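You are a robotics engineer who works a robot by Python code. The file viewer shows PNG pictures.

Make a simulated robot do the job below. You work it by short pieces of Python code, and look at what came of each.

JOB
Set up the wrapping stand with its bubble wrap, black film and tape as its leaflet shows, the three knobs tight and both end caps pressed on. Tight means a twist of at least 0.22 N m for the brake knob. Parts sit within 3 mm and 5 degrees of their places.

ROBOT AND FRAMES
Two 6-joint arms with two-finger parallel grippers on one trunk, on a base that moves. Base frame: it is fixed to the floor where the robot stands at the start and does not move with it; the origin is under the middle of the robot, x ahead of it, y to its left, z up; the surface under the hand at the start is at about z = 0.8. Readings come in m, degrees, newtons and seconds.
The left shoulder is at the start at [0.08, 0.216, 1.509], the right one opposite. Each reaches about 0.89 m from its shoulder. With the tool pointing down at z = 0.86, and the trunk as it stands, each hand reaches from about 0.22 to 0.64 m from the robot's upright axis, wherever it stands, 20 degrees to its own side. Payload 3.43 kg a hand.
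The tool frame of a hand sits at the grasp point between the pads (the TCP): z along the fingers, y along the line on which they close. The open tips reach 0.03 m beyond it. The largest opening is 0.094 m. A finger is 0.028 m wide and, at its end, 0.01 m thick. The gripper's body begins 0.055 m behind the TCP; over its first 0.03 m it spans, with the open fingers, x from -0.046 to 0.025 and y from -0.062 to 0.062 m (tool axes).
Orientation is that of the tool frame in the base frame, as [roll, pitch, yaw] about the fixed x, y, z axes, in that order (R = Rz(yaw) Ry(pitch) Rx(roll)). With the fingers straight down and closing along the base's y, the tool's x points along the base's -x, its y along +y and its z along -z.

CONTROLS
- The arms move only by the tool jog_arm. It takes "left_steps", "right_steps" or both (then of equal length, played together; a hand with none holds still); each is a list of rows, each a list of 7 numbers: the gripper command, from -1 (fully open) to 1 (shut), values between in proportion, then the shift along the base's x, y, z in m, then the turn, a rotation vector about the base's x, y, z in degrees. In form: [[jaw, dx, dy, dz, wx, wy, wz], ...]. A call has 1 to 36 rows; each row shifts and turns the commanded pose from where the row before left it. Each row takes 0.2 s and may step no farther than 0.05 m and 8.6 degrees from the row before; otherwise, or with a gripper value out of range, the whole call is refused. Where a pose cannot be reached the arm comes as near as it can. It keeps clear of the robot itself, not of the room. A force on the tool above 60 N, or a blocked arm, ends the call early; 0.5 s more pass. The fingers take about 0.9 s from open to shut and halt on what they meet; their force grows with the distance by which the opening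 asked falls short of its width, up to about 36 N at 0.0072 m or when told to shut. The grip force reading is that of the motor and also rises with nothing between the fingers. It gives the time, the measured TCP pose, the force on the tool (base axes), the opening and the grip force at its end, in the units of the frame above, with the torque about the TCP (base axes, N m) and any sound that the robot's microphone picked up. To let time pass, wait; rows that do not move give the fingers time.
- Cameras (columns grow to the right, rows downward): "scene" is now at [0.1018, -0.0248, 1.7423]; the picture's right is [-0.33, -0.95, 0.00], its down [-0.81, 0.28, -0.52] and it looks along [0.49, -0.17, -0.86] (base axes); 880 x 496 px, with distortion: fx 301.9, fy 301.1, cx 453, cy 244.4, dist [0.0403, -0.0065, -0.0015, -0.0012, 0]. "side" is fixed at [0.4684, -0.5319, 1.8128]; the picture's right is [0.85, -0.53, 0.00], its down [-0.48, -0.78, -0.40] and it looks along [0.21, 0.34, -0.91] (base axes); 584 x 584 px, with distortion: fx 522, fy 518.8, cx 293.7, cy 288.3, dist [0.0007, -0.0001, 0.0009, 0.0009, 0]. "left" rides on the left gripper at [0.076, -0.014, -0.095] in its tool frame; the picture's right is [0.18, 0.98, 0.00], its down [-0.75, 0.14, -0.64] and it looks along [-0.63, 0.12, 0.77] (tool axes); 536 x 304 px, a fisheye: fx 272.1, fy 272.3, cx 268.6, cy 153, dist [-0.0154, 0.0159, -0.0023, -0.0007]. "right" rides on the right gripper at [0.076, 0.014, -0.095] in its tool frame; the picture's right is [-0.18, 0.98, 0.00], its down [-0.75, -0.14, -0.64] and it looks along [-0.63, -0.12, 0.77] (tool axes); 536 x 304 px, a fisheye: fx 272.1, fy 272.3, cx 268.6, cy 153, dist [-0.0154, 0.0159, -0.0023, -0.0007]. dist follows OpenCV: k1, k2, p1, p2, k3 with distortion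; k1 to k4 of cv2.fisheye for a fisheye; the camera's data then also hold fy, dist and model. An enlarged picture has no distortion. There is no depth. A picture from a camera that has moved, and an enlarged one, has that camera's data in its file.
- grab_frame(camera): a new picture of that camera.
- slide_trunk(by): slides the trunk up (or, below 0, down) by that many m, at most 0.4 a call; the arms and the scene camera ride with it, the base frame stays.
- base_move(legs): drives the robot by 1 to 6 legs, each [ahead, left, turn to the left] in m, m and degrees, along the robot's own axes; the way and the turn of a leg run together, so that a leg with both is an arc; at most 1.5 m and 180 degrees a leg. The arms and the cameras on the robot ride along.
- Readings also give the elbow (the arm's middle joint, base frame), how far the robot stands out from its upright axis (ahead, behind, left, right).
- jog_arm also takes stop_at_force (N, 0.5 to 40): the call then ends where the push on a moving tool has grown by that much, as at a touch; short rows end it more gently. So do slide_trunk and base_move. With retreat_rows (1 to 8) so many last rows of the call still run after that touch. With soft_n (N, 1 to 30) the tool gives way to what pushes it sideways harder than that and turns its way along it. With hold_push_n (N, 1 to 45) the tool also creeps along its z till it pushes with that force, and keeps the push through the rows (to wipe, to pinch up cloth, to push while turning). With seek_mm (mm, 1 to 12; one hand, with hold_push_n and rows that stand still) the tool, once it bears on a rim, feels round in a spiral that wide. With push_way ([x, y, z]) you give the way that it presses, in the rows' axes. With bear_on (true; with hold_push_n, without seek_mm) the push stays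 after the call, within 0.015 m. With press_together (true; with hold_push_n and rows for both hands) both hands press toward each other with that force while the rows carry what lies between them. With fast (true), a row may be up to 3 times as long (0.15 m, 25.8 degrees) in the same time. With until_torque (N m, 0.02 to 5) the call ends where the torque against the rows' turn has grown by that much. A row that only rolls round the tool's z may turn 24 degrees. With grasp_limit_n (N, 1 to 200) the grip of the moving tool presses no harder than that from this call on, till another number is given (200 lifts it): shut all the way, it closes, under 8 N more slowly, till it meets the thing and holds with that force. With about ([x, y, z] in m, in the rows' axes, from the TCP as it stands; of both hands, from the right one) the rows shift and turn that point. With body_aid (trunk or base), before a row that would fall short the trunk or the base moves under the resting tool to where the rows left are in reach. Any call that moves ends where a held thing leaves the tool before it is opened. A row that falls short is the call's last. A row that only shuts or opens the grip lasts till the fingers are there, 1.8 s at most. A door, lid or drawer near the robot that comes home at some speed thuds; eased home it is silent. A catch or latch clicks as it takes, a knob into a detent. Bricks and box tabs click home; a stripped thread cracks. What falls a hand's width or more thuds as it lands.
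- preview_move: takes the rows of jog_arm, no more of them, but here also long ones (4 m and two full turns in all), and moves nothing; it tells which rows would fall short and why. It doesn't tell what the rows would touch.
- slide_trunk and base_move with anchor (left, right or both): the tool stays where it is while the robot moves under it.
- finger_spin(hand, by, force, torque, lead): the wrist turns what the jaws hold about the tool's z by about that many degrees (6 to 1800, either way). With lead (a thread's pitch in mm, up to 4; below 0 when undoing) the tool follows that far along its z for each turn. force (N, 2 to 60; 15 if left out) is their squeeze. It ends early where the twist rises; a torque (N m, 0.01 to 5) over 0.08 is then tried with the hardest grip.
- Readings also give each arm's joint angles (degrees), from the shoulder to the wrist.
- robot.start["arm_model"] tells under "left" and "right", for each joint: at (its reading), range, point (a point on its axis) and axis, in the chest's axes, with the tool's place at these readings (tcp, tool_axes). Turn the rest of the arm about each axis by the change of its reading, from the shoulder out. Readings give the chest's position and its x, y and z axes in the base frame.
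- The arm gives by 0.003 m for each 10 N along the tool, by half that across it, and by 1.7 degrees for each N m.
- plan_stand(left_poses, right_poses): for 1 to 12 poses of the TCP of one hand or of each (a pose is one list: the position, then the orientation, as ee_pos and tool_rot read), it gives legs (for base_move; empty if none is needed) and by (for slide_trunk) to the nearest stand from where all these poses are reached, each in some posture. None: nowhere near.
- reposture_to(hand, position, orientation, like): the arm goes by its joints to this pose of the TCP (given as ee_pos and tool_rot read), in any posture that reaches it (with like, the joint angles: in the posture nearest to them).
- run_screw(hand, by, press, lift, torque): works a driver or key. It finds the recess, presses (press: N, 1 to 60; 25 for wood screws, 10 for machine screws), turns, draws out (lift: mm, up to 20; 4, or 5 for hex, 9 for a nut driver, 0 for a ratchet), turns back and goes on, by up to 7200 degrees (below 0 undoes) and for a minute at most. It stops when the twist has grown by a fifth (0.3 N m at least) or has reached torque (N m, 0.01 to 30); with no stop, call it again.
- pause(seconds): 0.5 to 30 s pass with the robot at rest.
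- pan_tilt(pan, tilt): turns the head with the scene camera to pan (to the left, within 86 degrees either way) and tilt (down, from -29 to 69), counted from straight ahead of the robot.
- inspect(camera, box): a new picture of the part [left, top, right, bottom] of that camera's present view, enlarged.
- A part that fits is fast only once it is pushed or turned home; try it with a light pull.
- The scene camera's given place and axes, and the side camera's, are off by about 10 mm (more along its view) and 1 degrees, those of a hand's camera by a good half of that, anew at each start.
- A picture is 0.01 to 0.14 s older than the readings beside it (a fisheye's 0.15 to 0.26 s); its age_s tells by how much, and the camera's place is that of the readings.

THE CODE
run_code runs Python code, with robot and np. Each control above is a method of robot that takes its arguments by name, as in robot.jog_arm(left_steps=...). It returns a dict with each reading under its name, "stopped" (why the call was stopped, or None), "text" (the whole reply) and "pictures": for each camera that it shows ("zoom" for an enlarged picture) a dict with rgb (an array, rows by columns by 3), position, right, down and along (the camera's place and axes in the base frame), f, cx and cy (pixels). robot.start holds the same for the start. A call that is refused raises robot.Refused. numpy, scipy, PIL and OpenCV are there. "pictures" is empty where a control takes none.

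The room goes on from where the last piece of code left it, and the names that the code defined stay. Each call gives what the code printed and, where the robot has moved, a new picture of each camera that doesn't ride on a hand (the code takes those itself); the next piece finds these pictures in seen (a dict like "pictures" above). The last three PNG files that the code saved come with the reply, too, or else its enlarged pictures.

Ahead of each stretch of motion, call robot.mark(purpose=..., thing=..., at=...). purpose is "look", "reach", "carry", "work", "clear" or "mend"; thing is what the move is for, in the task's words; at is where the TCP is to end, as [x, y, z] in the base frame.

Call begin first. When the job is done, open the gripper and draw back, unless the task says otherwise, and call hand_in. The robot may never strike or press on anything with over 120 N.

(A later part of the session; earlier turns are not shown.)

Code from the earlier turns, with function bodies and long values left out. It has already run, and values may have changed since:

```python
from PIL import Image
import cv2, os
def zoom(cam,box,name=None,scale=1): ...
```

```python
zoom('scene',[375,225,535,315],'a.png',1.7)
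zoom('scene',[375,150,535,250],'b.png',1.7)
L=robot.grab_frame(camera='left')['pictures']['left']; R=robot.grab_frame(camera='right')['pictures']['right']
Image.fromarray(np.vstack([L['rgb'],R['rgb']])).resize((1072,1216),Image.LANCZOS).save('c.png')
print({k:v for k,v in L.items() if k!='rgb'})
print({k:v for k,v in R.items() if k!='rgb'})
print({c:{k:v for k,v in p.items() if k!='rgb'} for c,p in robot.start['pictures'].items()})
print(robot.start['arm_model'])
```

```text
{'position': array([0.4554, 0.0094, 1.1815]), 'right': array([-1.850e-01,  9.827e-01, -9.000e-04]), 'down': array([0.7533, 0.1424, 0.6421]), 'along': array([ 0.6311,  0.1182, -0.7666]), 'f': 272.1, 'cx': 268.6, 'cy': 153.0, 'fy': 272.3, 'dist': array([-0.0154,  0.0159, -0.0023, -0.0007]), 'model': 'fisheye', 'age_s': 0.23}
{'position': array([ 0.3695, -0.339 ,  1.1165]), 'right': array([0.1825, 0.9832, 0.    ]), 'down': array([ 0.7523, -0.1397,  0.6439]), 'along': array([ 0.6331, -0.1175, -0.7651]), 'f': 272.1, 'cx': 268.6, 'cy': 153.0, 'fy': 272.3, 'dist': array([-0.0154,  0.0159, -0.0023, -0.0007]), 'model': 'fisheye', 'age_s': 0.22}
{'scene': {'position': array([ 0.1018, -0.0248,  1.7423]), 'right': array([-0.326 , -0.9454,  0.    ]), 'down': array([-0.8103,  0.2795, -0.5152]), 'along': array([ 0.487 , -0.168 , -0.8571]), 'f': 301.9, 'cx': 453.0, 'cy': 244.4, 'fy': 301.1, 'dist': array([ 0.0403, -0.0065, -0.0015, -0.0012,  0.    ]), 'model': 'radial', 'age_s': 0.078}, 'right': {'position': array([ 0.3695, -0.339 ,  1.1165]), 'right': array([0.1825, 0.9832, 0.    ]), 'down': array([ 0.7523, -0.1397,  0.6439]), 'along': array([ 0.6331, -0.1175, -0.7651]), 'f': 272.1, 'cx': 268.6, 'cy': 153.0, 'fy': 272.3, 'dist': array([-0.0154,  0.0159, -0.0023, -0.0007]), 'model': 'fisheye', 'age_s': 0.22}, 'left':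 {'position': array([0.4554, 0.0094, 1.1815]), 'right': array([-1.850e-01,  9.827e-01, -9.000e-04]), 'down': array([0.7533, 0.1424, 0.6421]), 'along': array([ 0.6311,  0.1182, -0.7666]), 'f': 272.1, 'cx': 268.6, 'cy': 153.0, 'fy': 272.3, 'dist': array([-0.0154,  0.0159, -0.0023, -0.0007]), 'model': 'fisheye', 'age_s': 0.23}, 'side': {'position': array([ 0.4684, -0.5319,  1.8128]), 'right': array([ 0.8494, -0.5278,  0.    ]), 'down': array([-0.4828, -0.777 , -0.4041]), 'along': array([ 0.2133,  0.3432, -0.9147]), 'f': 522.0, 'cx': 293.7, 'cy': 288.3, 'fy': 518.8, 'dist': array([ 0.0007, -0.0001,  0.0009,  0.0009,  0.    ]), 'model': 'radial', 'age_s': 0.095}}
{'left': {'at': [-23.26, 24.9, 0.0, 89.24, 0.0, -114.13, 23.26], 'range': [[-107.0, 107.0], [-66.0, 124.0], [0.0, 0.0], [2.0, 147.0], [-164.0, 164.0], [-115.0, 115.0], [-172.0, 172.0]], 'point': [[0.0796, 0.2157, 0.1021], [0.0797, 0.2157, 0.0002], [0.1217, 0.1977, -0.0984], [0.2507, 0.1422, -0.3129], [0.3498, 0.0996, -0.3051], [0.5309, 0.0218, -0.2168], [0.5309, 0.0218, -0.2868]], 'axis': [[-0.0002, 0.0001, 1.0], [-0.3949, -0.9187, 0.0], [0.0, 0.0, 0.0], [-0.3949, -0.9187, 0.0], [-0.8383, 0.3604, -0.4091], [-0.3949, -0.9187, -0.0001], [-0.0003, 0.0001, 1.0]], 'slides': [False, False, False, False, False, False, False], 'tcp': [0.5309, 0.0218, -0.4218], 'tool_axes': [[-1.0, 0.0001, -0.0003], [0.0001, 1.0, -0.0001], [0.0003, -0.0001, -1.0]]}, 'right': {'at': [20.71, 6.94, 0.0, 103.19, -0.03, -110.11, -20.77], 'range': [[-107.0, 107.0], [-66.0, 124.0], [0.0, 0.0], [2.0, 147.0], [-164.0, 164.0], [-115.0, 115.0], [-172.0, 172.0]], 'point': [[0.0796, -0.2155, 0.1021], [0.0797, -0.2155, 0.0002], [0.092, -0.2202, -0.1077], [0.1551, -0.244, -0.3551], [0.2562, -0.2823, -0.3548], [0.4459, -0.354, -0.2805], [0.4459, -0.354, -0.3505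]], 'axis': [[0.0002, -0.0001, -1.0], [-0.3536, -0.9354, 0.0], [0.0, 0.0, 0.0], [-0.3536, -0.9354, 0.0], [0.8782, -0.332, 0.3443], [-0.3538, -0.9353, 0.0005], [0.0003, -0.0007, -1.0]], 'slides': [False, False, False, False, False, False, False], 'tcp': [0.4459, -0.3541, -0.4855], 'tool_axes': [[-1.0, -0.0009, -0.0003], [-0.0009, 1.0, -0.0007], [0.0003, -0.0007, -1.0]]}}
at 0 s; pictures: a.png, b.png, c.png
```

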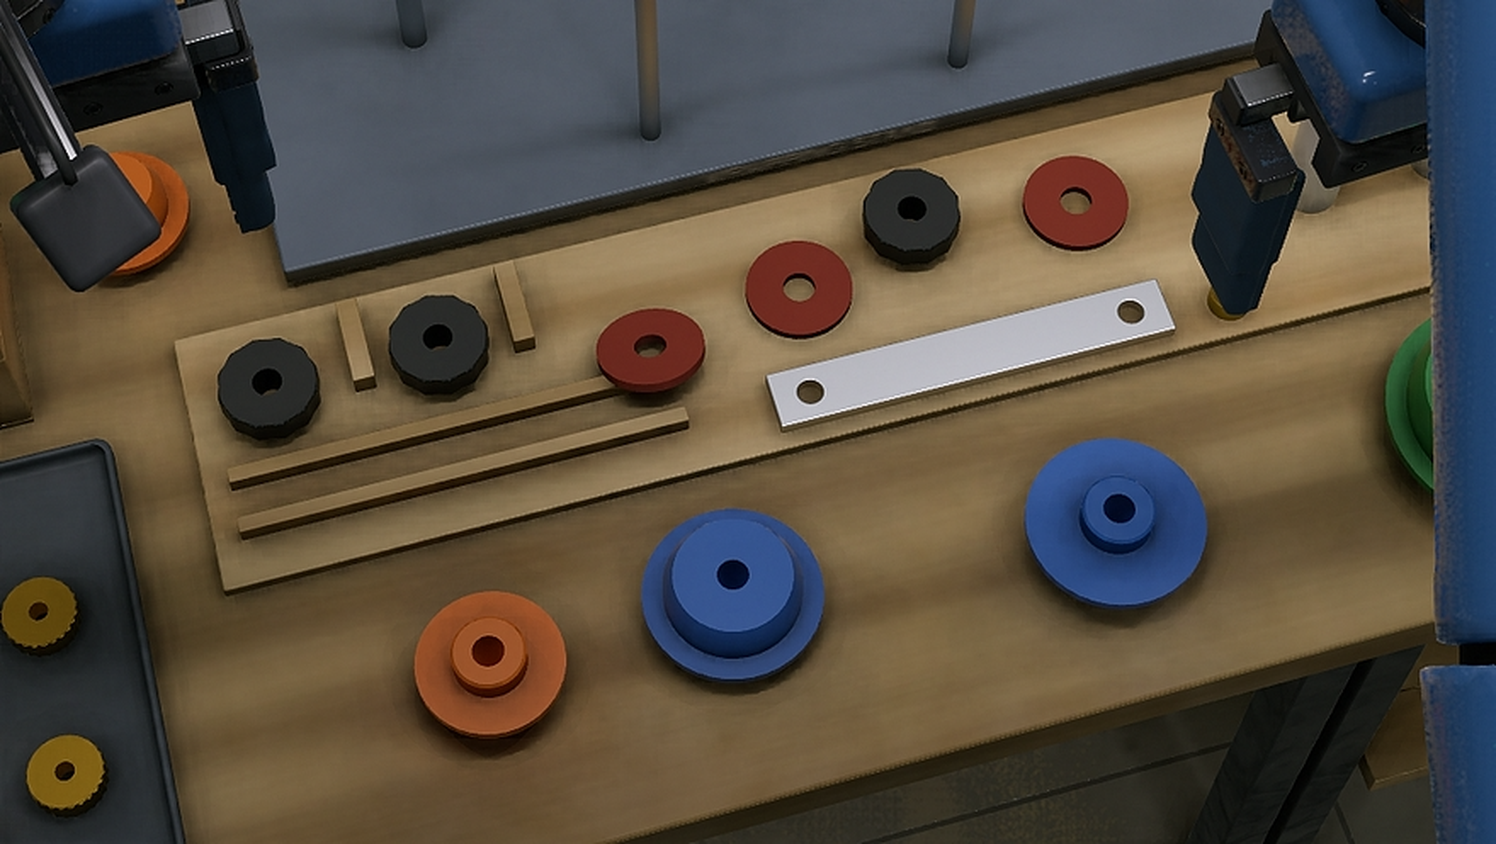

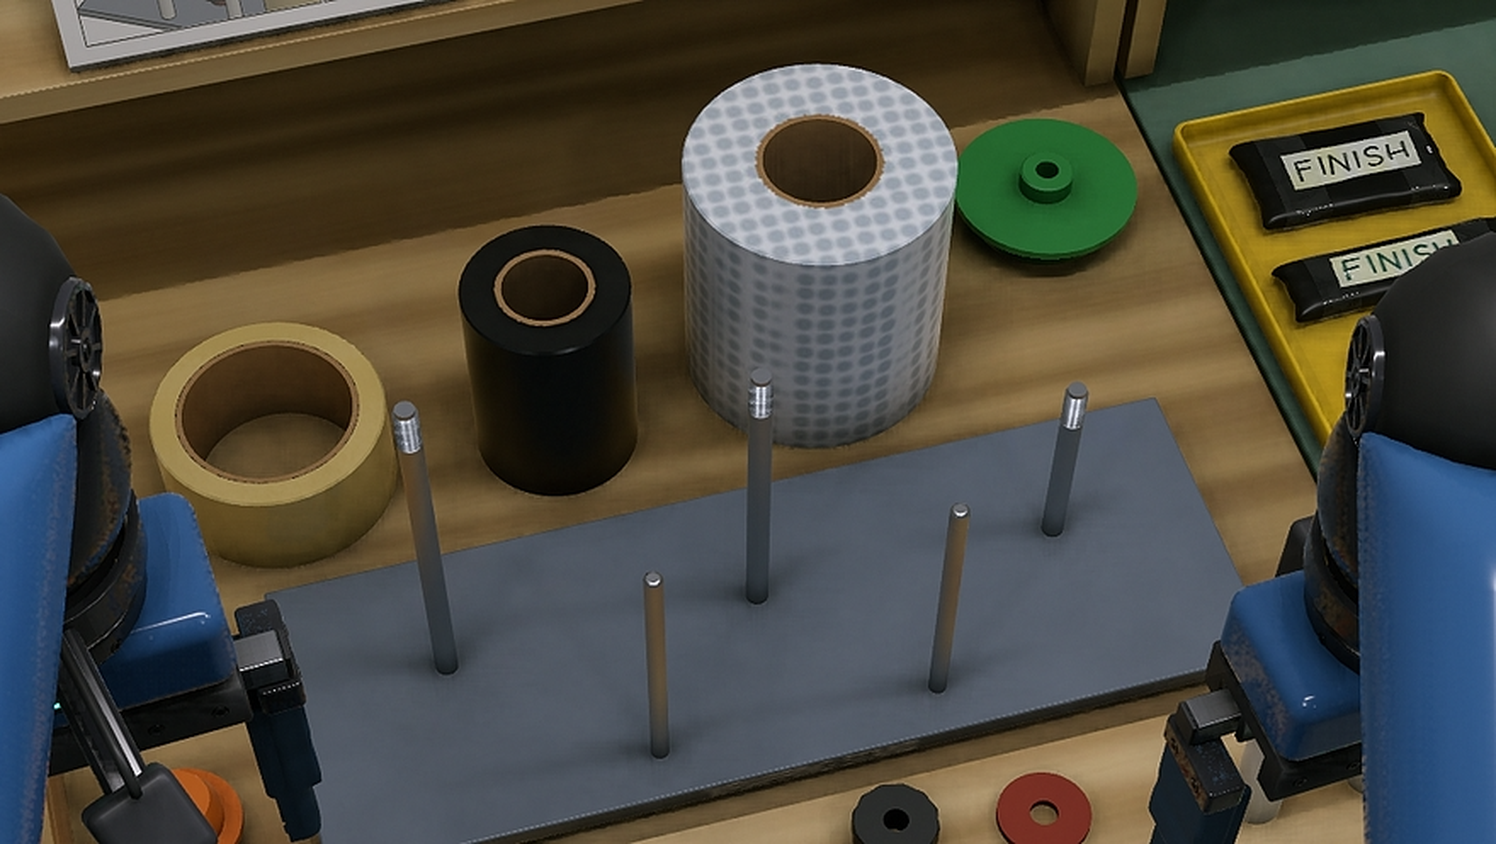

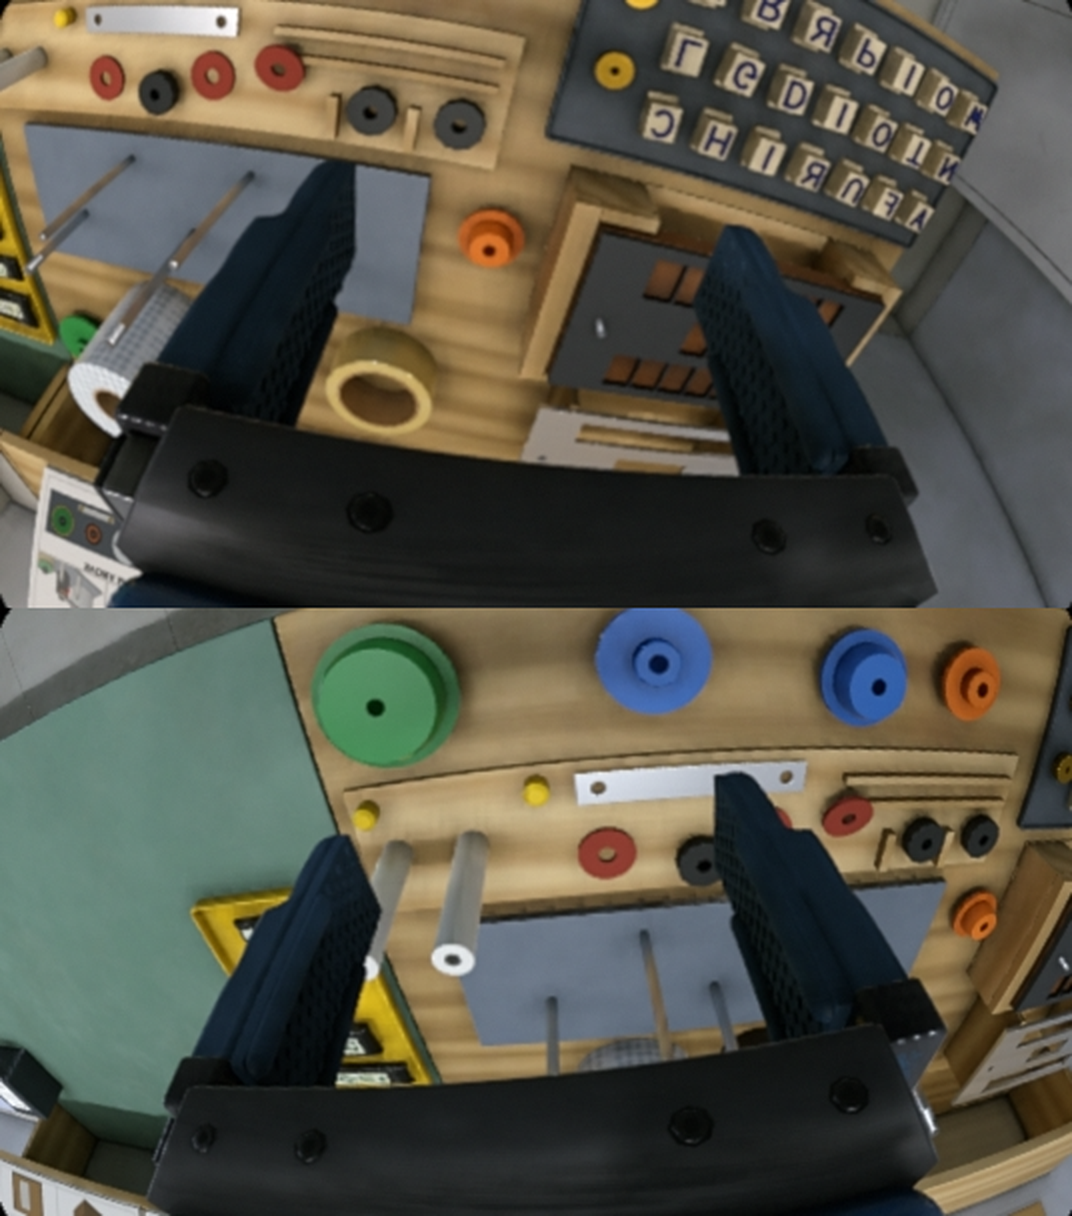

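```python
import pickle, time
from scipy.spatial.transform import Rotation as Rot
from scipy.optimize import least_squares
from scipy.ndimage import map_coordinates, gaussian_filter
np.set_printoptions(precision=4,suppress=True,linewidth=160)
def camR(p):
    M=np.column_stack([p['right'],p['down'],p['along']]); U,_,Vt=np.linalg.svd(M); return U@Vt
def pix2cam(p,uv):
    uv=np.atleast_2d(np.array(uv,float)); fy=p.get('fy',p['f'])
    K=np.array([[p['f'],0,p['cx']],[0,fy,p['cy']],[0,0,1]])
    m=p.get('model')
    if m=='fisheye': xy=cv2.fisheye.undistortPoints(uv[:,None,:],K,np.array(p['dist'],float))[:,0]
    elif m=='radial': xy=cv2.undistortPoints(uv[:,None,:],K,np.array(p['dist'],float))[:,0]
    else: xy=(uv-[p['cx'],p['cy']])/[p['f'],fy]
    d=np.column_stack([xy,np.ones(len(xy))]); return d/np.linalg.norm(d,axis=1)[:,None]
def cam2pix(p,X):
    X=np.atleast_2d(X).astype(float); fy=p.get('fy',p['f'])
    K=np.array([[p['f'],0,p['cx']],[0,fy,p['cy']],[0,0,1]]); m=p.get('model')
    if m=='fisheye':
        r=np.hypot(X[:,0],X[:,1])+1e-12; th=np.arctan2(r,X[:,2]); k=p['dist']
        td=th*(1+k[0]*th**2+k[1]*th**4+k[2]*th**6+k[3]*th**8)
        return np.column_stack([p['f']*td*X[:,0]/r+p['cx'],fy*td*X[:,1]/r+p['cy']])
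    if m=='radial': return cv2.projectPoints(X,np.zeros(3),np.zeros(3),K,np.array(p['dist'],float))[0][:,0]
    return X[:,:2]/X[:,2:]*[p['f'],fy]+[p['cx'],p['cy']]
def zoom(cam,box,name=None,scale=1):
    r=robot.inspect(camera=cam, box=[int(round(b)) for b in box])
    z=r['pictures']['zoom']; z['cam']=cam
    if name:
        im=Image.fromarray(z['rgb'])
        if scale!=1: im=im.resize((int(im.width*scale),int(im.height*scale)),Image.LANCZOS)
        im.save(name)
    return z
def grab(cam):
    p=robot.grab_frame(camera=cam)['pictures'][cam]; p['cam']=cam; return p
SA=zoom('side',[140,190,320,370]);SB=zoom('side',[190,330,370,510]);SC=zoom('side',[290,185,490,385])
CA=zoom('scene',[375,225,535,315]);CB=zoom('scene',[375,150,535,250])
L['cam']='left';R['cam']='right'
for z in (SA,SB,SC,CA,CB): print({k:v for k,v in z.items() if k!='rgb'})
picks=[(SA,2,dict(oL=(666,224),k1=(475,442),k2=(562,594),w1=(608,820),w2=(730,968),k3=(840,1064),oU=(185,733),bL=(314,959),h1=(591,1007),s1=(962,209),s1b=(964,476),p1=(888,597),p1b=(898,758),p2=(1099,958),p2b=(1087,1087),FL=(633,431),BL=(1019,244))),
(SB,2,dict(w3=(599,358),h2=(451,449),c1=(501,566),c2=(692,916),r1=(695,589),r2=(794,772),gL=(398,944),s3=(1119,201),s3b=(1080,290),FR=(947,644))),
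(SC,2,dict(tape=(244,162),film=(421,372),bub=(686,623),gU=(983,983),s2=(212,601),s2b=(188,769))),
(CA,1.7,dict(k1=(267,380),k2=(437,336),w1=(650,346),w2=(799,287),k3=(911,208),w3=(1076,200),h1=(810,391),h2=(1130,311),oU=(488,650),bL=(733,574),bU=(1119,507),FL=(286,272),p1b=(650,131),p2b=(958,60))),
(CB,1.7,dict(tape=(268,411),film=(545,288),bub=(820,160),gU=(1046,169),s1=(405,409),s2=(761,375),s3=(1076,389),p1=(653,578),p2=(960,510),s1b=(447,666),s2b=(757,595),s3b=(1052,528),BL=(266,593),BR=(1155,398))),
(L,2,dict(oL=(489,250),k1=(459,126),k2=(371,112),w1=(279,68),w2=(212,75),k3=(157,94),w3=(106,78),h1=(222,21),h2=(98,19),FL=(430,176),BL=(412,322),tape=(379,392))),
(R,2,{k:(u,v-608) for k,(u,v) in dict(gL=(375,707),bU=(659,664),bL=(879,687),oU=(982,689),h1=(786,776),h2=(598,788),w3=(607,854),k3=(703,865),w1=(849,818),k2=(925,840),k1=(984,836),oL=(985,924),r1=(453,960),c1=(537,794),c2=(365,818),FL=(944,882),BR=(480,1045)).items()})]
OBS=[]
for p,s,d in picks:
    for k,uv in d.items():
        OBS.append(dict(cam=p['cam'],C=np.array(p['position']),R=camR(p),d=pix2cam(p,(np.array(uv)+.5)/s-.5)[0],id=k,sig=(0.003 if p['cam'] in('left','right') else 0.0006)))
CAL={c:np.zeros(6) for c in('scene','side','left','right')}
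def pose(cam,C,Rm,cal=None):
    c=(cal or CAL)[cam]; return C+Rm@c[:3], Rm@Rot.from_rotvec(c[3:]).as_matrix()
def tri(obs):
    A=np.zeros((3,3));b=np.zeros(3)
    for o in obs:
        C,Rm=pose(o['cam'],o['C'],o['R']); d=Rm@o['d']; M=np.eye(3)-np.outer(d,d);A+=M;b+=M@C
    return np.linalg.solve(A,b)
ids=sorted({o['id'] for o in OBS}); ids=[i for i in ids if sum(o['id']==i for o in OBS)>1]
P={i:tri([o for o in OBS if o['id']==i]) for i in ids}
cams=list(CAL)
def res(x):
    cal={c:x[6*i:6*i+6] for i,c in enumerate(cams)}; X=dict(zip(ids,x[24:].reshape(-1,3))); out=[]
    for o in OBS:
        if o['id'] not in X: continue
        C,Rm=pose(o['cam'],o['C'],o['R'],cal); v=Rm.T@(X[o['id']]-C); v/=np.linalg.norm(v); out+=list((v-o['d'])/o['sig'])
    for c in cams:
        k=1 if c in('scene','side') else .55
        out+=list(cal[c][:3]/(k*np.array([.006,.006,.01])))+list(cal[c][3:]/(k*0.012))
    return np.array(out)
s=least_squares(res,np.concatenate([np.zeros(24)]+[P[i] for i in ids]),loss='soft_l1')
for i,c in enumerate(cams): CAL[c]=s.x[6*i:6*i+6]; print(c,CAL[c][:3]*1000,np.degrees(CAL[c][3:]))
P=dict(zip(ids,s.x[24:].reshape(-1,3)))
for i in ids: print(i,P[i])
print(np.sqrt(np.mean(s.fun**2)))
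```

```text
{'position': array([ 0.4684, -0.5319,  1.8128]), 'right': array([ 0.8494, -0.5278,  0.    ]), 'down': array([-0.4828, -0.777 , -0.4041]), 'along': array([ 0.2133,  0.3432, -0.9147]), 'f': 1682.4, 'cx': 497.4, 'cy': 318.9, 'age_s': 0.095, 'cam': 'side'}
{'position': array([ 0.4684, -0.5319,  1.8128]), 'right': array([ 0.8494, -0.5278,  0.    ]), 'down': array([-0.4828, -0.777 , -0.4041]), 'along': array([ 0.2133,  0.3432, -0.9147]), 'f': 1685.4, 'cx': 336.3, 'cy': -135.6, 'age_s': 0.095, 'cam': 'side'}
{'position': array([ 0.4684, -0.5319,  1.8128]), 'right': array([ 0.8494, -0.5278,  0.    ]), 'down': array([-0.4828, -0.777 , -0.4041]), 'along': array([ 0.2133,  0.3432, -0.9147]), 'f': 1514.5, 'cx': 12.7, 'cy': 301.7, 'age_s': 0.095, 'cam': 'side'}
{'position': array([ 0.1018, -0.0248,  1.7423]), 'right': array([-0.326 , -0.9454,  0.    ]), 'down': array([-0.8103,  0.2795, -0.5152]), 'along': array([ 0.487 , -0.168 , -0.8571]), 'f': 1664.8, 'cx': 428.7, 'cy': 107.3, 'age_s': 0.078, 'cam': 'scene'}
{'position': array([ 0.1018, -0.0248,  1.7423]), 'right': array([-0.326 , -0.9454,  0.    ]), 'down': array([-0.8103,  0.2795, -0.5152]), 'along': array([ 0.487 , -0.168 , -0.8571]), 'f': 1503.8, 'cx': 429.8, 'cy': 469.1, 'age_s': 0.078, 'cam': 'scene'}
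scene [-1.2862 -0.7887  4.4663] [-0.1101  0.1092 -0.0967]
side [ 2.1862 -0.9671 -7.6583] [-0.224   0.2784  0.1473]
left [-0.2565 -2.2592 -1.5435] [-0.1062 -0.0729  0.2487]
right [0.8207 0.6    0.2074] [-0.0467  0.2361 -0.068 ]
BL [ 0.7893 -0.0463  0.8205]
BR [ 0.7687 -0.4644  0.814 ]
FL [ 0.6424 -0.0377  0.818 ]
bL [ 0.4666 -0.1528  0.8369]
bU [ 0.4462 -0.2877  0.8377]
bub [ 0.8535 -0.325   0.9311]
c1 [ 0.5199 -0.366   0.823 ]
c2 [ 0.5157 -0.4772  0.8208]
film [ 0.8443 -0.1964  0.9056]
gL [ 0.4424 -0.4411  0.8346]
gU [ 0.8992 -0.4611  0.8373]
h1 [ 0.5322 -0.2051  0.8185]
h2 [ 0.525  -0.3282  0.8184]
k1 [ 0.594  -0.0198  0.8306]
k2 [ 0.5918 -0.0825  0.8292]
k3 [ 0.587  -0.2646  0.8285]
oL [0.6869 0.0145 0.8385]
oU [ 0.4669 -0.0654  0.8376]
p1 [ 0.656  -0.185   0.9443]
p1b [ 0.6561 -0.1849  0.8193]
p2 [ 0.6485 -0.3079  0.9442]
p2b [ 0.6485 -0.3083  0.819 ]
r1 [ 0.5547 -0.415   0.9213]
s1 [ 0.7268 -0.1117  0.992 ]
s1b [ 0.7267 -0.1113  0.8202]
s2 [ 0.7186 -0.2503  0.9678]
s2b [ 0.719  -0.2504  0.8199]
s3 [ 0.711  -0.3872  0.9151]
s3b [ 0.7107 -0.3878  0.8194]
tape [ 0.8606 -0.0699  0.8535]
w1 [ 0.5665 -0.1554  0.8228]
w2 [ 0.5752 -0.2164  0.8166]
w3 [ 0.5765 -0.3281  0.8166]
0.2890337910549947
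at 0 s; pictures: 019_zoom.png, 020_zoom.png, 021_zoom.png
```

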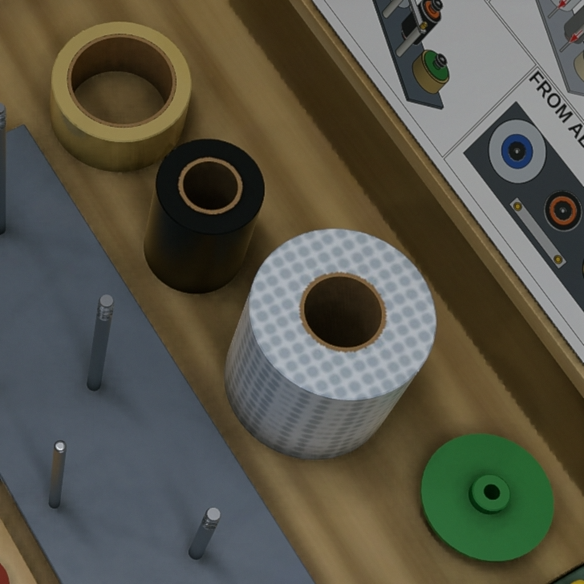

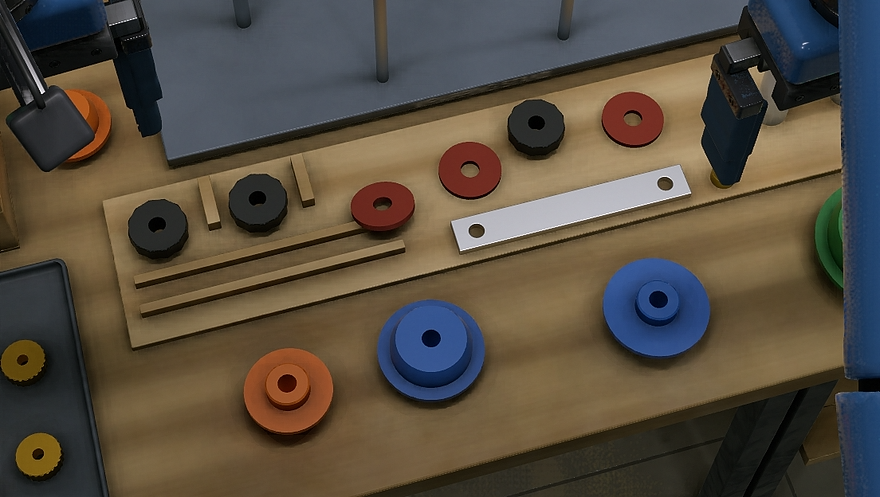

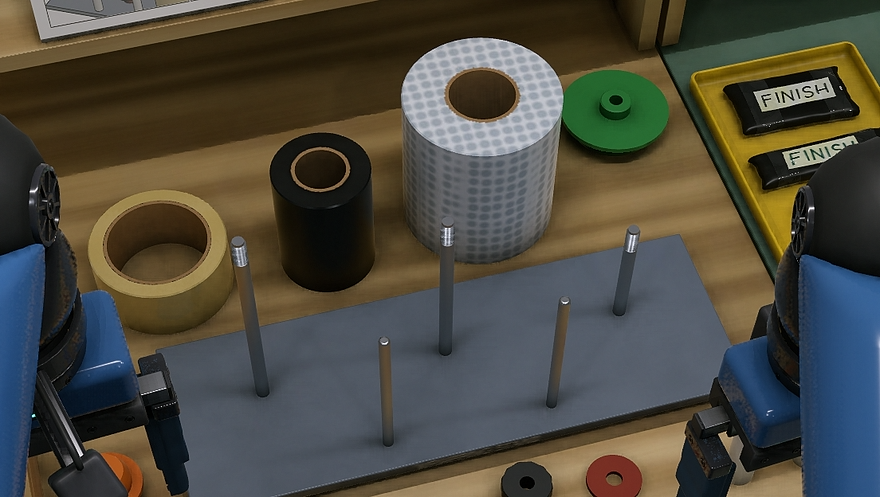

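```python
FULL={c:dict(robot.start['pictures'][c],cam=c) for c in CAL}
def ppose(p): return pose(p['cam'],np.array(p['position']),camR(p))
def proj(p,X):
    C,Rm=ppose(p); return cam2pix(p,(np.atleast_2d(X)-C)@Rm)
def rays(p,uv):
    C,Rm=ppose(p); return C,pix2cam(p,uv)@Rm.T
def onz(p,uv,z):
    C,d=rays(p,uv); return C+d*((z-C[2])/d[:,2])[:,None]
def zoom_at(cam,X,mag=6,name=None,scale=1,full=None):
    f=full or FULL[cam]; uv=proj(f,X)[0]; H,W=f['rgb'].shape[:2]; w,h=W/mag/2,H/mag/2
    u=np.clip(uv[0],w,W-w); v=np.clip(uv[1],h,H-h)
    return zoom(cam,[u-w,v-h,u+w,v+h],name,scale)
def circ(c,r,a,n=None):
    u=np.array([1.,0,0]);v=np.array([0,1.,0])
    if n is not None:
        n=np.array(n,float);n/=np.linalg.norm(n);u=u-n*(u@n);u/=np.linalg.norm(u);v=np.cross(n,u)
    return np.array(c)+r*(np.cos(a)[:,None]*u+np.sin(a)[:,None]*v)
def edges(p,c,r,w,a=None,n=None,sm=1.0):
    if a is None: a=np.linspace(0,2*np.pi,90,endpoint=False)
    key='_s%g'%sm
    if key not in p: p[key]=[gaussian_filter(p['rgb'][...,k].astype(float),sm) for k in range(3)]
    rr=np.linspace(max(r-w,1e-4),r+w,61); pts=np.stack([proj(p,circ(c,q,a,n)) for q in rr],1)
    prof=np.stack([map_coordinates(im,[pts[...,1],pts[...,0]],order=1,mode='nearest') for im in p[key]],-1)
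    g=np.linalg.norm(np.gradient(prof,axis=1),axis=-1); g=gaussian_filter(g,(0,1.5)); i=g[:,1:-1].argmax(1)+1; j=np.arange(len(a))
    ok=(g[j,i]>=g[j,i-1])&(g[j,i]>=g[j,i+1]); H,W=p['rgb'].shape[:2]
    e=pts[j,i]; ok&=(e[:,0]>2)&(e[:,0]<W-3)&(e[:,1]>2)&(e[:,1]<H-3)
    return e[ok],g[j,i][ok]
def fitc(p,c,r,w=0.002,a=None,it=2,fixr=False):
    c=np.array(c,float)
    for k in range(it):
        e,g=edges(p,c,r,w,a); X=onz(p,e,c[2])
        f=lambda x:np.hypot(X[:,0]-x[0],X[:,1]-x[1])-(r if fixr else x[2])
        s=least_squares(f,[c[0],c[1],r],loss='cauchy',f_scale=0.0002,x_scale=0.001); c[:2]=s.x[:2]; r=r if fixr else s.x[2]; w=max(w*.5,0.0008)
    return c,r,np.median(np.abs(s.fun)),e
def mosaic(ims,cols,name,scale=1):
    h=max(i.shape[0] for i in ims);w=max(i.shape[1] for i in ims);rows=-(-len(ims)//cols)
    M=np.zeros((rows*h,cols*w,3),np.uint8)
    for k,i in enumerate(ims): M[k//cols*h:k//cols*h+i.shape[0],k%cols*w:k%cols*w+i.shape[1]]=i
    im=Image.fromarray(M)
    if scale!=1: im=im.resize((int(im.width*scale),int(im.height*scale)),Image.LANCZOS)
    im.save(name)
def ortho(p,c,half,px=500):
    g=np.linspace(half,-half,px); X=np.stack([c[0]+g[:,None]+0*g[None,:],c[1]+g[None,:]+0*g[:,None],np.full((px,px),c[2])],-1)
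    uv=proj(p,X.reshape(-1,3)).reshape(px,px,2).astype(np.float32); return cv2.remap(p['rgb'],uv[...,0],uv[...,1],cv2.INTER_CUBIC)
P['r2']=onz(SB,[(794/2,772/2)],P['r1'][2])[0]
spec=dict(w2=[.0058,.0195],w3=[.0058,.0195],k1=[.005,.018],k3=[.005,.018],bL=[.0055,.021],bU=[.0055,.012],oU=[.0055,.012],oL=[.0055,.015],gL=[.0055,.036],gU=[.0055,.013],r1=[.0045,.011],h1=[.005],h2=[.005],c1=[.005],s1=[.0045],s2=[.0045],s3=[.0045],p1=[.0035],p2=[.0035],tape=[.038,.051],film=[.019,.036],bub=[.026,.06])
Z0={}
for k,rs in spec.items():
    for cam in('side','scene'):
        z=zoom_at(cam,P[k]); Z0[k,cam]=z; o=''
        for r in rs:
            c,r2,e,_=fitc(z,P[k],r,0.0025 if r>.01 else .0015); o+=f'  d={2000*r2:.1f} off={(c-P[k])[:2]*1000} e={e*1000:.2f}'
        print(k,cam,o)
mosaic([Z0[k,'side']['rgb'] for k in('oL','gL','gU','r1','s1','bL')],3,'a.png')
mosaic([Z0[k,'scene']['rgb'] for k in('w2','bL','gU','s1')],2,'b.png')
R1=zoom('right',[380,60,536,200]);R2=zoom('right',[130,0,330,130]);L1=zoom('left',[190,70,300,150]);L2=zoom('left',[90,10,200,70])
mosaic([x['rgb'] for x in(R1,R2,L1,L2)],2,'c.png',1.5)
```

```text
w2 side   d=10.9 off=[ 0.0513 -0.6048] e=0.14  d=40.5 off=[ 0.1061 -0.5432] e=0.13
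w2 scene   d=11.8 off=[0.0135 0.1402] e=0.09  d=41.1 off=[-0.9535  0.5425] e=0.21
w3 side   d=11.8 off=[ 0.0526 -0.0505] e=0.08  d=40.3 off=[ 0.0008 -0.5067] e=0.09
w3 scene   d=11.7 off=[-0.1822  0.1114] e=0.13  d=41.3 off=[-1.1535  0.7728] e=0.26
k1 side   d=10.5 off=[ 0.0534 -0.3986] e=0.04  d=35.3 off=[ 0.0304 -0.4503] e=0.24
k1 scene   d=10.5 off=[-0.5315  0.1131] e=0.06  d=35.1 off=[-0.5356  0.1866] e=0.21
k3 side   d=10.6 off=[-0.3187  0.0986] e=0.05  d=35.5 off=[-0.3336  0.3361] e=0.21
k3 scene   d=10.5 off=[-0.2272 -0.2789] e=0.07  d=35.3 off=[-0.2351 -0.267 ] e=0.21
bL side   d=10.9 off=[-0.0693 -0.1674] e=0.03  d=41.8 off=[-0.0944 -0.1776] e=0.05
bL scene   d=10.9 off=[-0.6523  0.344 ] e=0.08  d=41.6 off=[-0.6827  0.3691] e=0.08
bU side   d=10.9 off=[ 1.2707 -0.123 ] e=0.20  d=25.5 off=[ 1.4754 -0.5448] e=0.40
bU scene   d=10.9 off=[-0.7442  0.2737] e=0.06  d=24.8 off=[-1.5591  0.7905] e=0.10
oU side   d=11.0 off=[ 0.1349 -0.5055] e=0.04  d=25.2 off=[ 0.2726 -1.3786] e=0.14
oU scene   d=10.9 off=[-0.6074  0.211 ] e=0.06  d=24.8 off=[-1.488   0.2761] e=0.14
oL side   d=10.8 off=[-0.103  -0.4475] e=0.04  d=29.8 off=[-0.1165 -0.4674] e=0.05
oL scene   d=13.1 off=[0.0448 0.035 ] e=0.30  d=28.9 off=[-0.8784  0.0858] e=0.21
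gL side   d=11.0 off=[ 0.132  -0.1134] e=0.03  d=67.7 off=[ 0.1177 -0.1432] e=0.03
gL scene   d=11.5 off=[0.149  0.1611] e=0.30  d=72.0 off=[0.5518 0.7401] e=0.40
gU side   d=10.9 off=[-0.119  -0.5187] e=0.03  d=25.1 off=[-0.983  -0.5728] e=0.09
gU scene   d=10.8 off=[-0.5721 -0.3602] e=0.12  d=25.2 off=[-1.8537  0.2355] e=0.16
r1 side   d=9.1 off=[ 0.126  -0.0475] e=0.03  d=21.7 off=[ 0.0445 -0.0962] e=0.05
r1 scene   d=11.0 off=[-0.4682 -0.0033] e=0.30  d=23.0 off=[-0.4668  1.3065] e=0.35
h1 side   d=9.9 off=[ 0.0664 -0.1415] e=0.04
h1 scene   d=9.8 off=[-0.3707  0.0648] e=0.08
h2 side   d=9.9 off=[-0.0331 -0.229 ] e=0.05
h2 scene   d=9.7 off=[-0.6064  0.1229] e=0.09
c1 side   d=9.2 off=[-0.006   0.4685] e=0.06
c1 scene   d=10.2 off=[0.8329 1.3547] e=0.27
s1 side   d=7.8 off=[0.4333 0.5145] e=0.05
s1 scene   d=7.7 off=[0.2523 0.5554] e=0.07
s2 side   d=7.8 off=[ 0.2031 -0.2429] e=0.05
s2 scene   d=7.5 off=[-0.3996  0.1584] e=0.12
s3 side   d=7.9 off=[-0.0074 -0.2309] e=0.03
s3 scene   d=9.1 off=[-0.9229  0.1104] e=0.20
p1 side   d=5.0 off=[-0.3103 -0.0323] e=0.07
p1 scene   d=5.4 off=[-0.692   0.3362] e=0.11
p2 side   d=4.9 off=[ 0.0682 -0.3369] e=0.08
p2 scene   d=5.5 off=[-0.434   0.0599] e=0.11
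tape side   d=75.6 off=[0.2635 0.8644] e=0.04  d=104.2 off=[-0.2936  0.2889] e=0.08
tape scene   d=75.5 off=[0.3958 0.3846] e=0.06  d=104.1 off=[-0.5385  0.4242] e=0.13
film side   d=37.6 off=[0.1918 0.4599] e=0.03  d=74.4 off=[-0.2765  0.053 ] e=0.04
film scene   d=37.7 off=[0.2784 0.0049] e=0.06  d=74.6 off=[-0.7907  0.2262] e=0.10
bub side   d=49.5 off=[-0.0465  0.0789] e=0.03  d=119.0 off=[-0.6112 -0.184 ] e=0.09
bub scene   d=52.5 off=[ 1.4598 -0.4912] e=0.36  d=119.1 off=[-1.0262  0.5142] e=0.09
at 0 s; pictures: a.png, b.png, c.png
```

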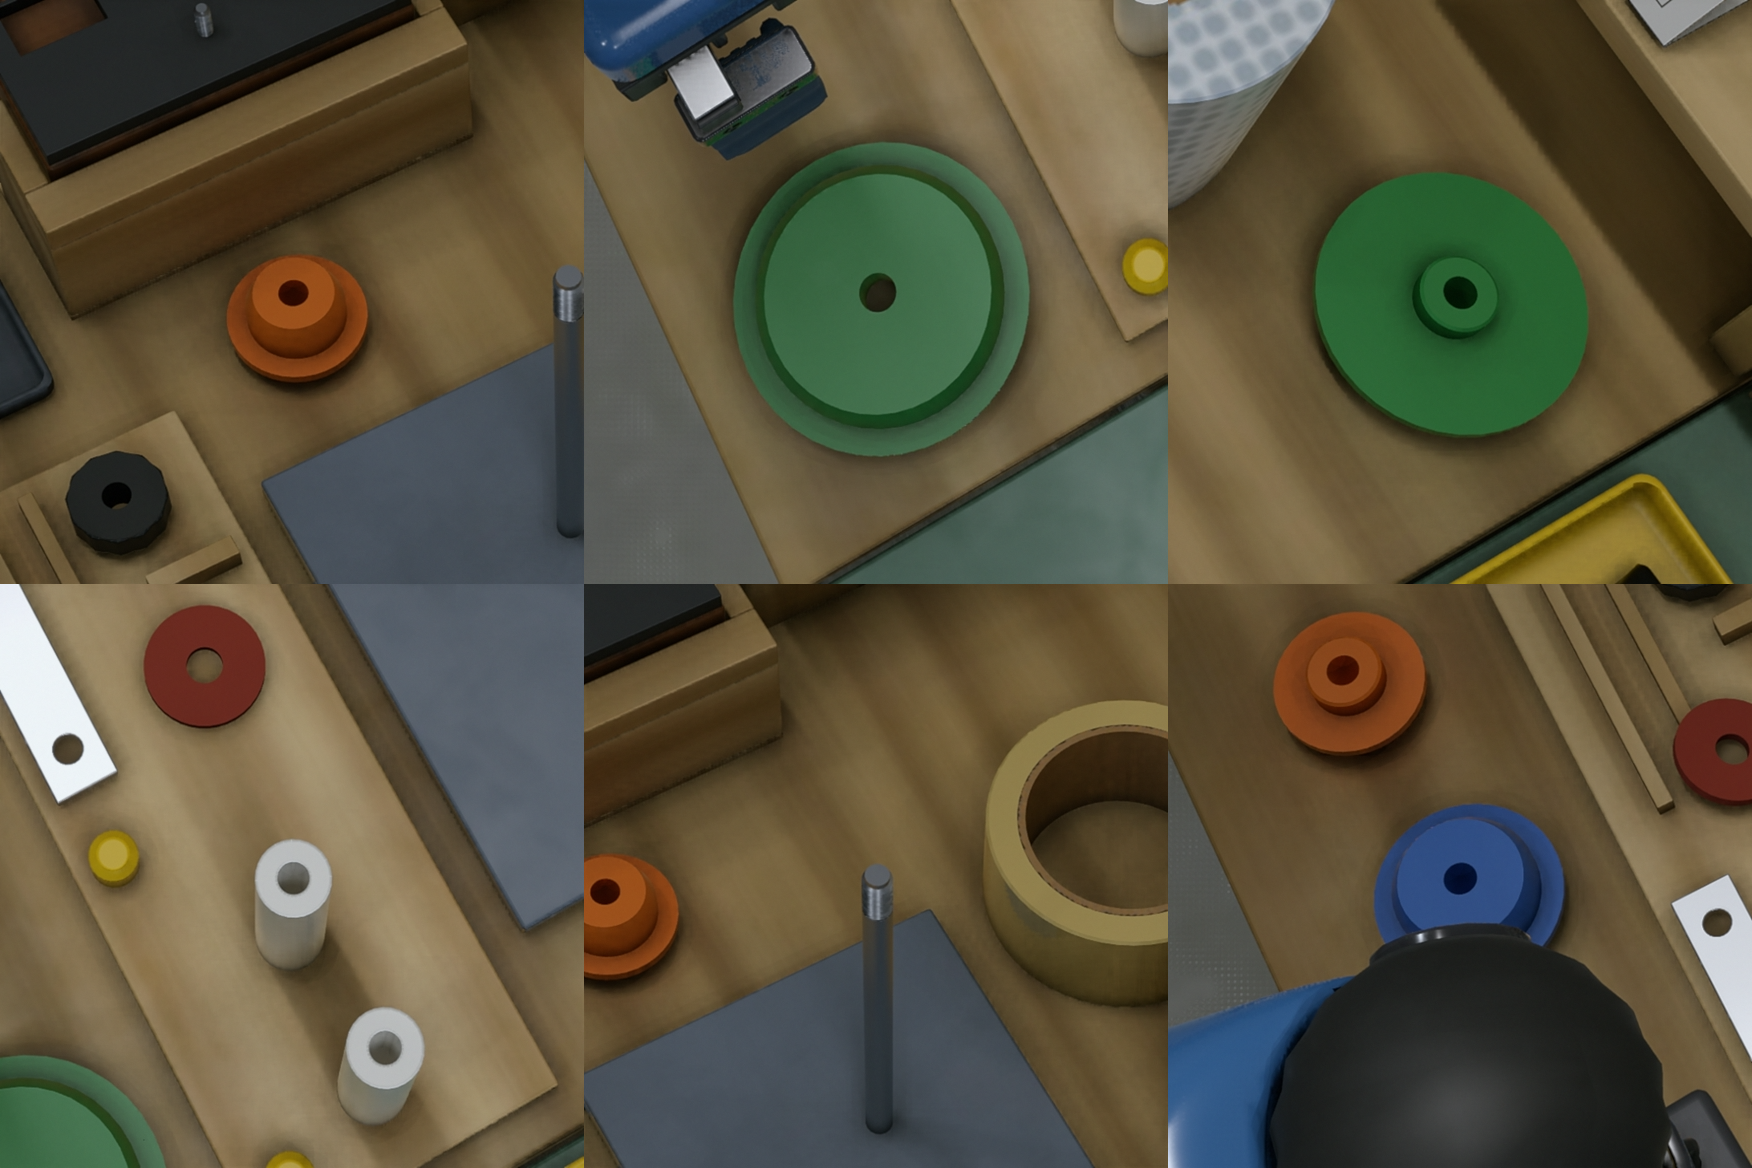

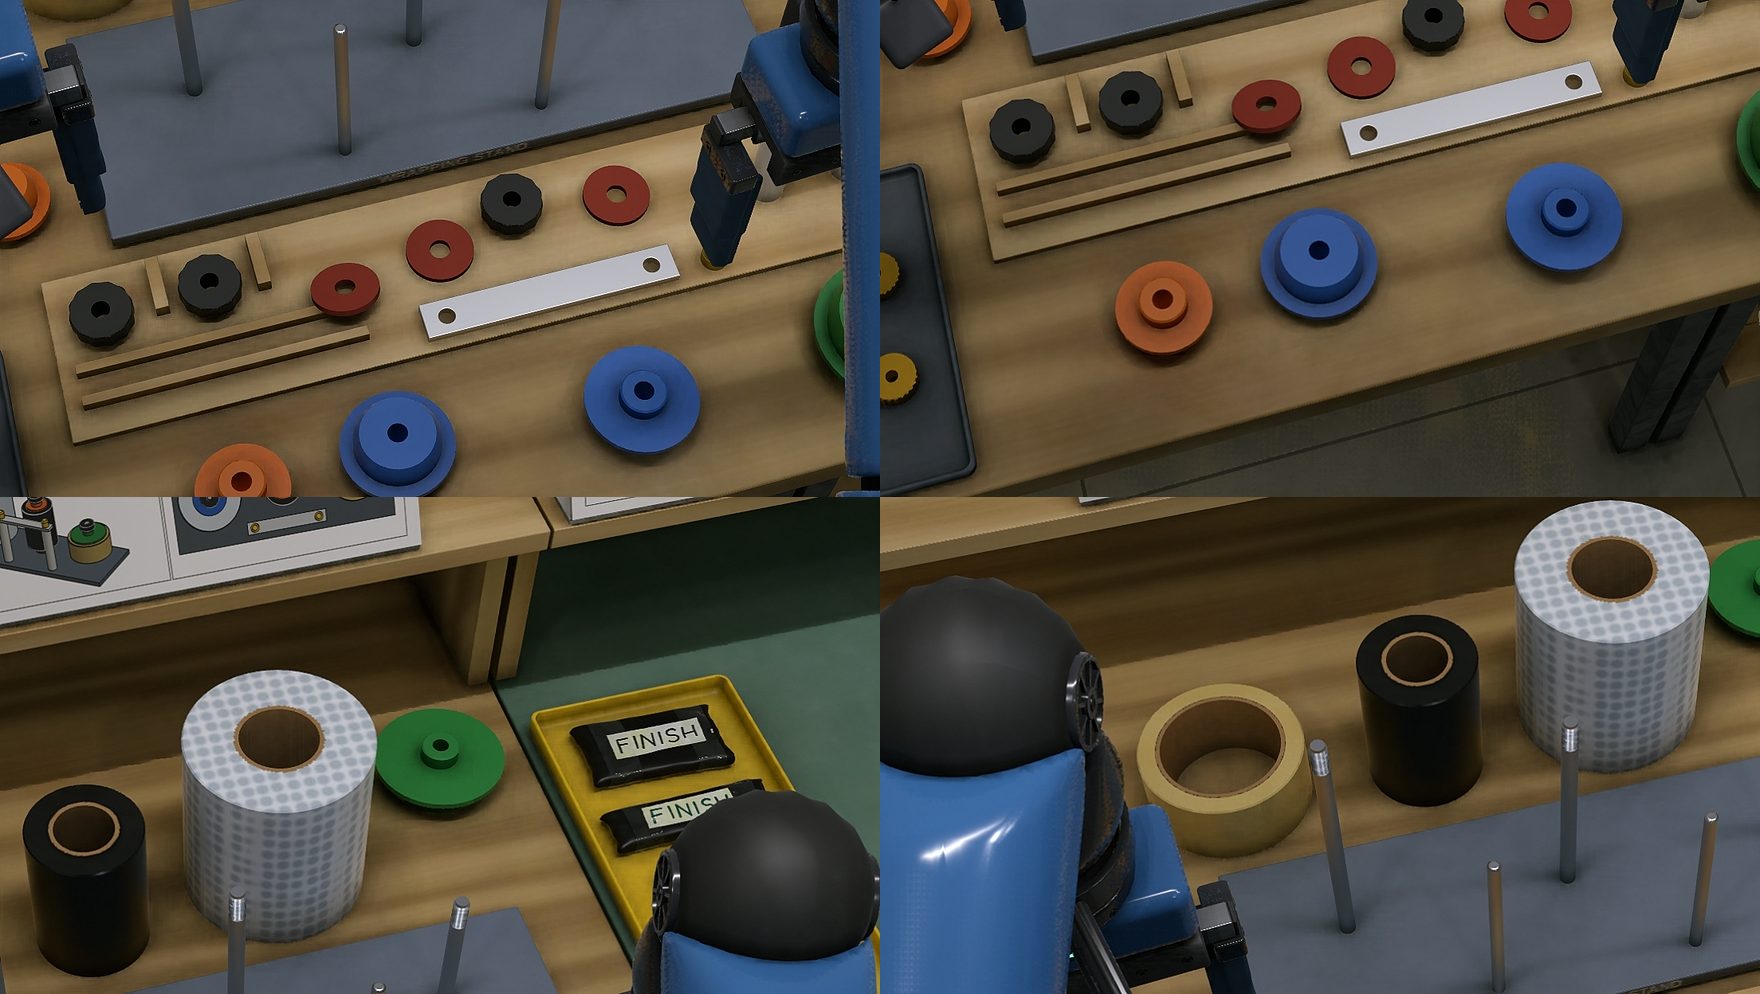

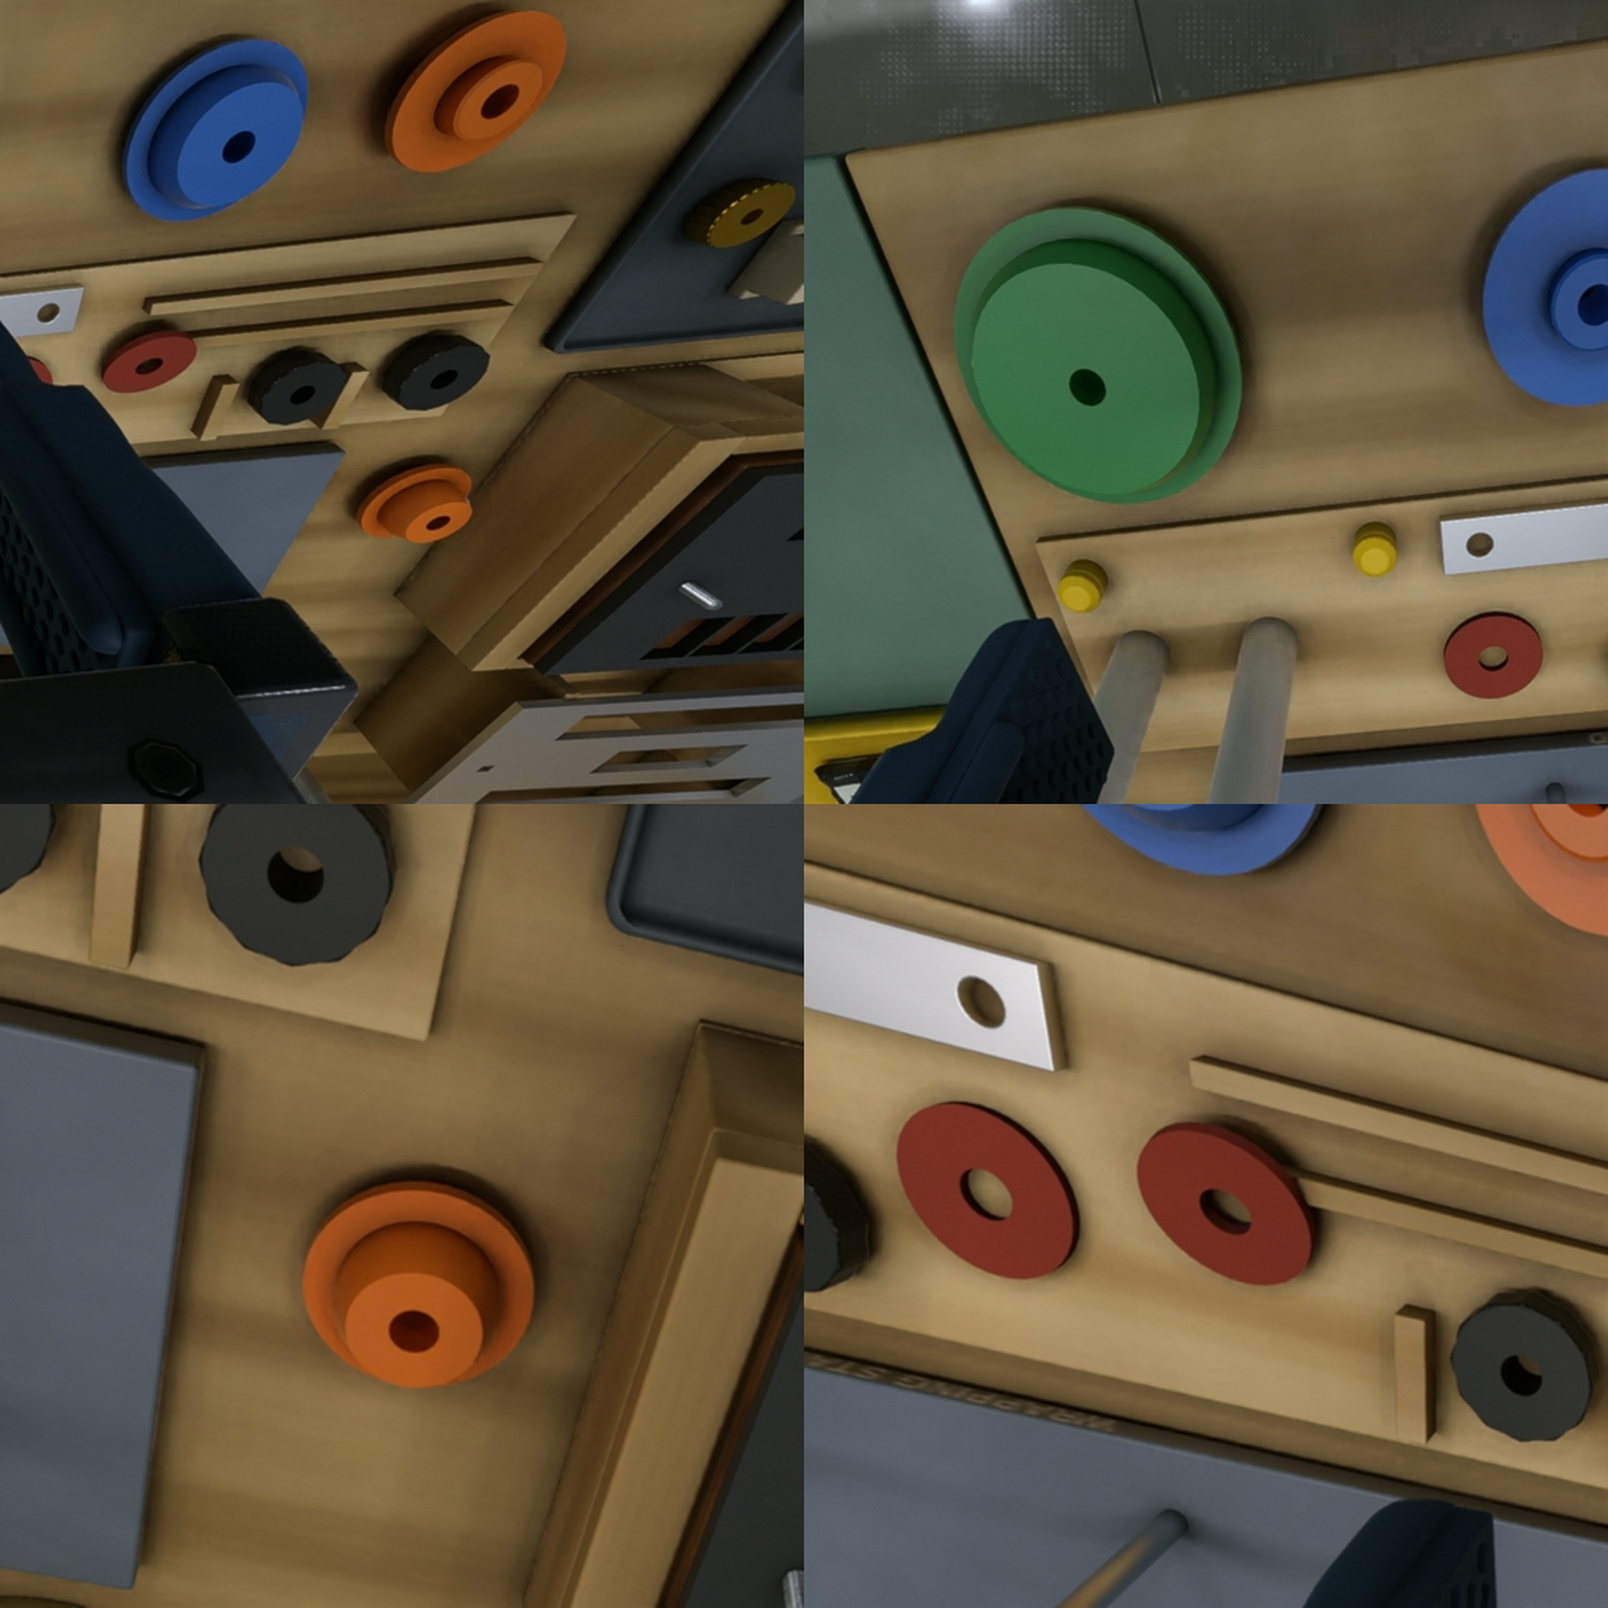

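```python
a=zoom('scene',[230,120,560,430],'a.png',1.6)
b=zoom('side',[0,250,334,584],'b.png',1.6)
c=zoom('side',[230,0,584,400],'c.png',1.8)
ZA,ZB,ZC=a,b,c
def T(*pairs):
    return tri([dict(cam=p['cam'],C=np.array(p['position']),R=camR(p),d=pix2cam(p,uv)[0]) for p,uv in pairs])
print(T((FULL['side'],(269,20)),(FULL['scene'],(250,181))))
print('table corner',onz(FULL['side'],[(237,524)],0.805),onz(FULL['scene'],[(272,362),(520,294)],0.805))
print('base',onz(FULL['side'],[(150,470),(130,400),(168,480)],0.25),onz(FULL['scene'],[(470,385),(420,403)],0.25))
```

```text
[0.976  0.3737 0.9795]
table corner [[ 0.3794 -0.4953  0.805 ]] [[ 0.4271  0.4116  0.805 ]
 [ 0.3818 -0.3547  0.805 ]]
base [[ 0.1903 -0.22    0.25  ]
 [ 0.2269 -0.0074  0.25  ]
 [ 0.2215 -0.2713  0.25  ]] [[ 0.2271 -0.1512  0.25  ]
 [ 0.2321  0.0786  0.25  ]]
at 0 s; pictures: a.png, b.png, c.png
```

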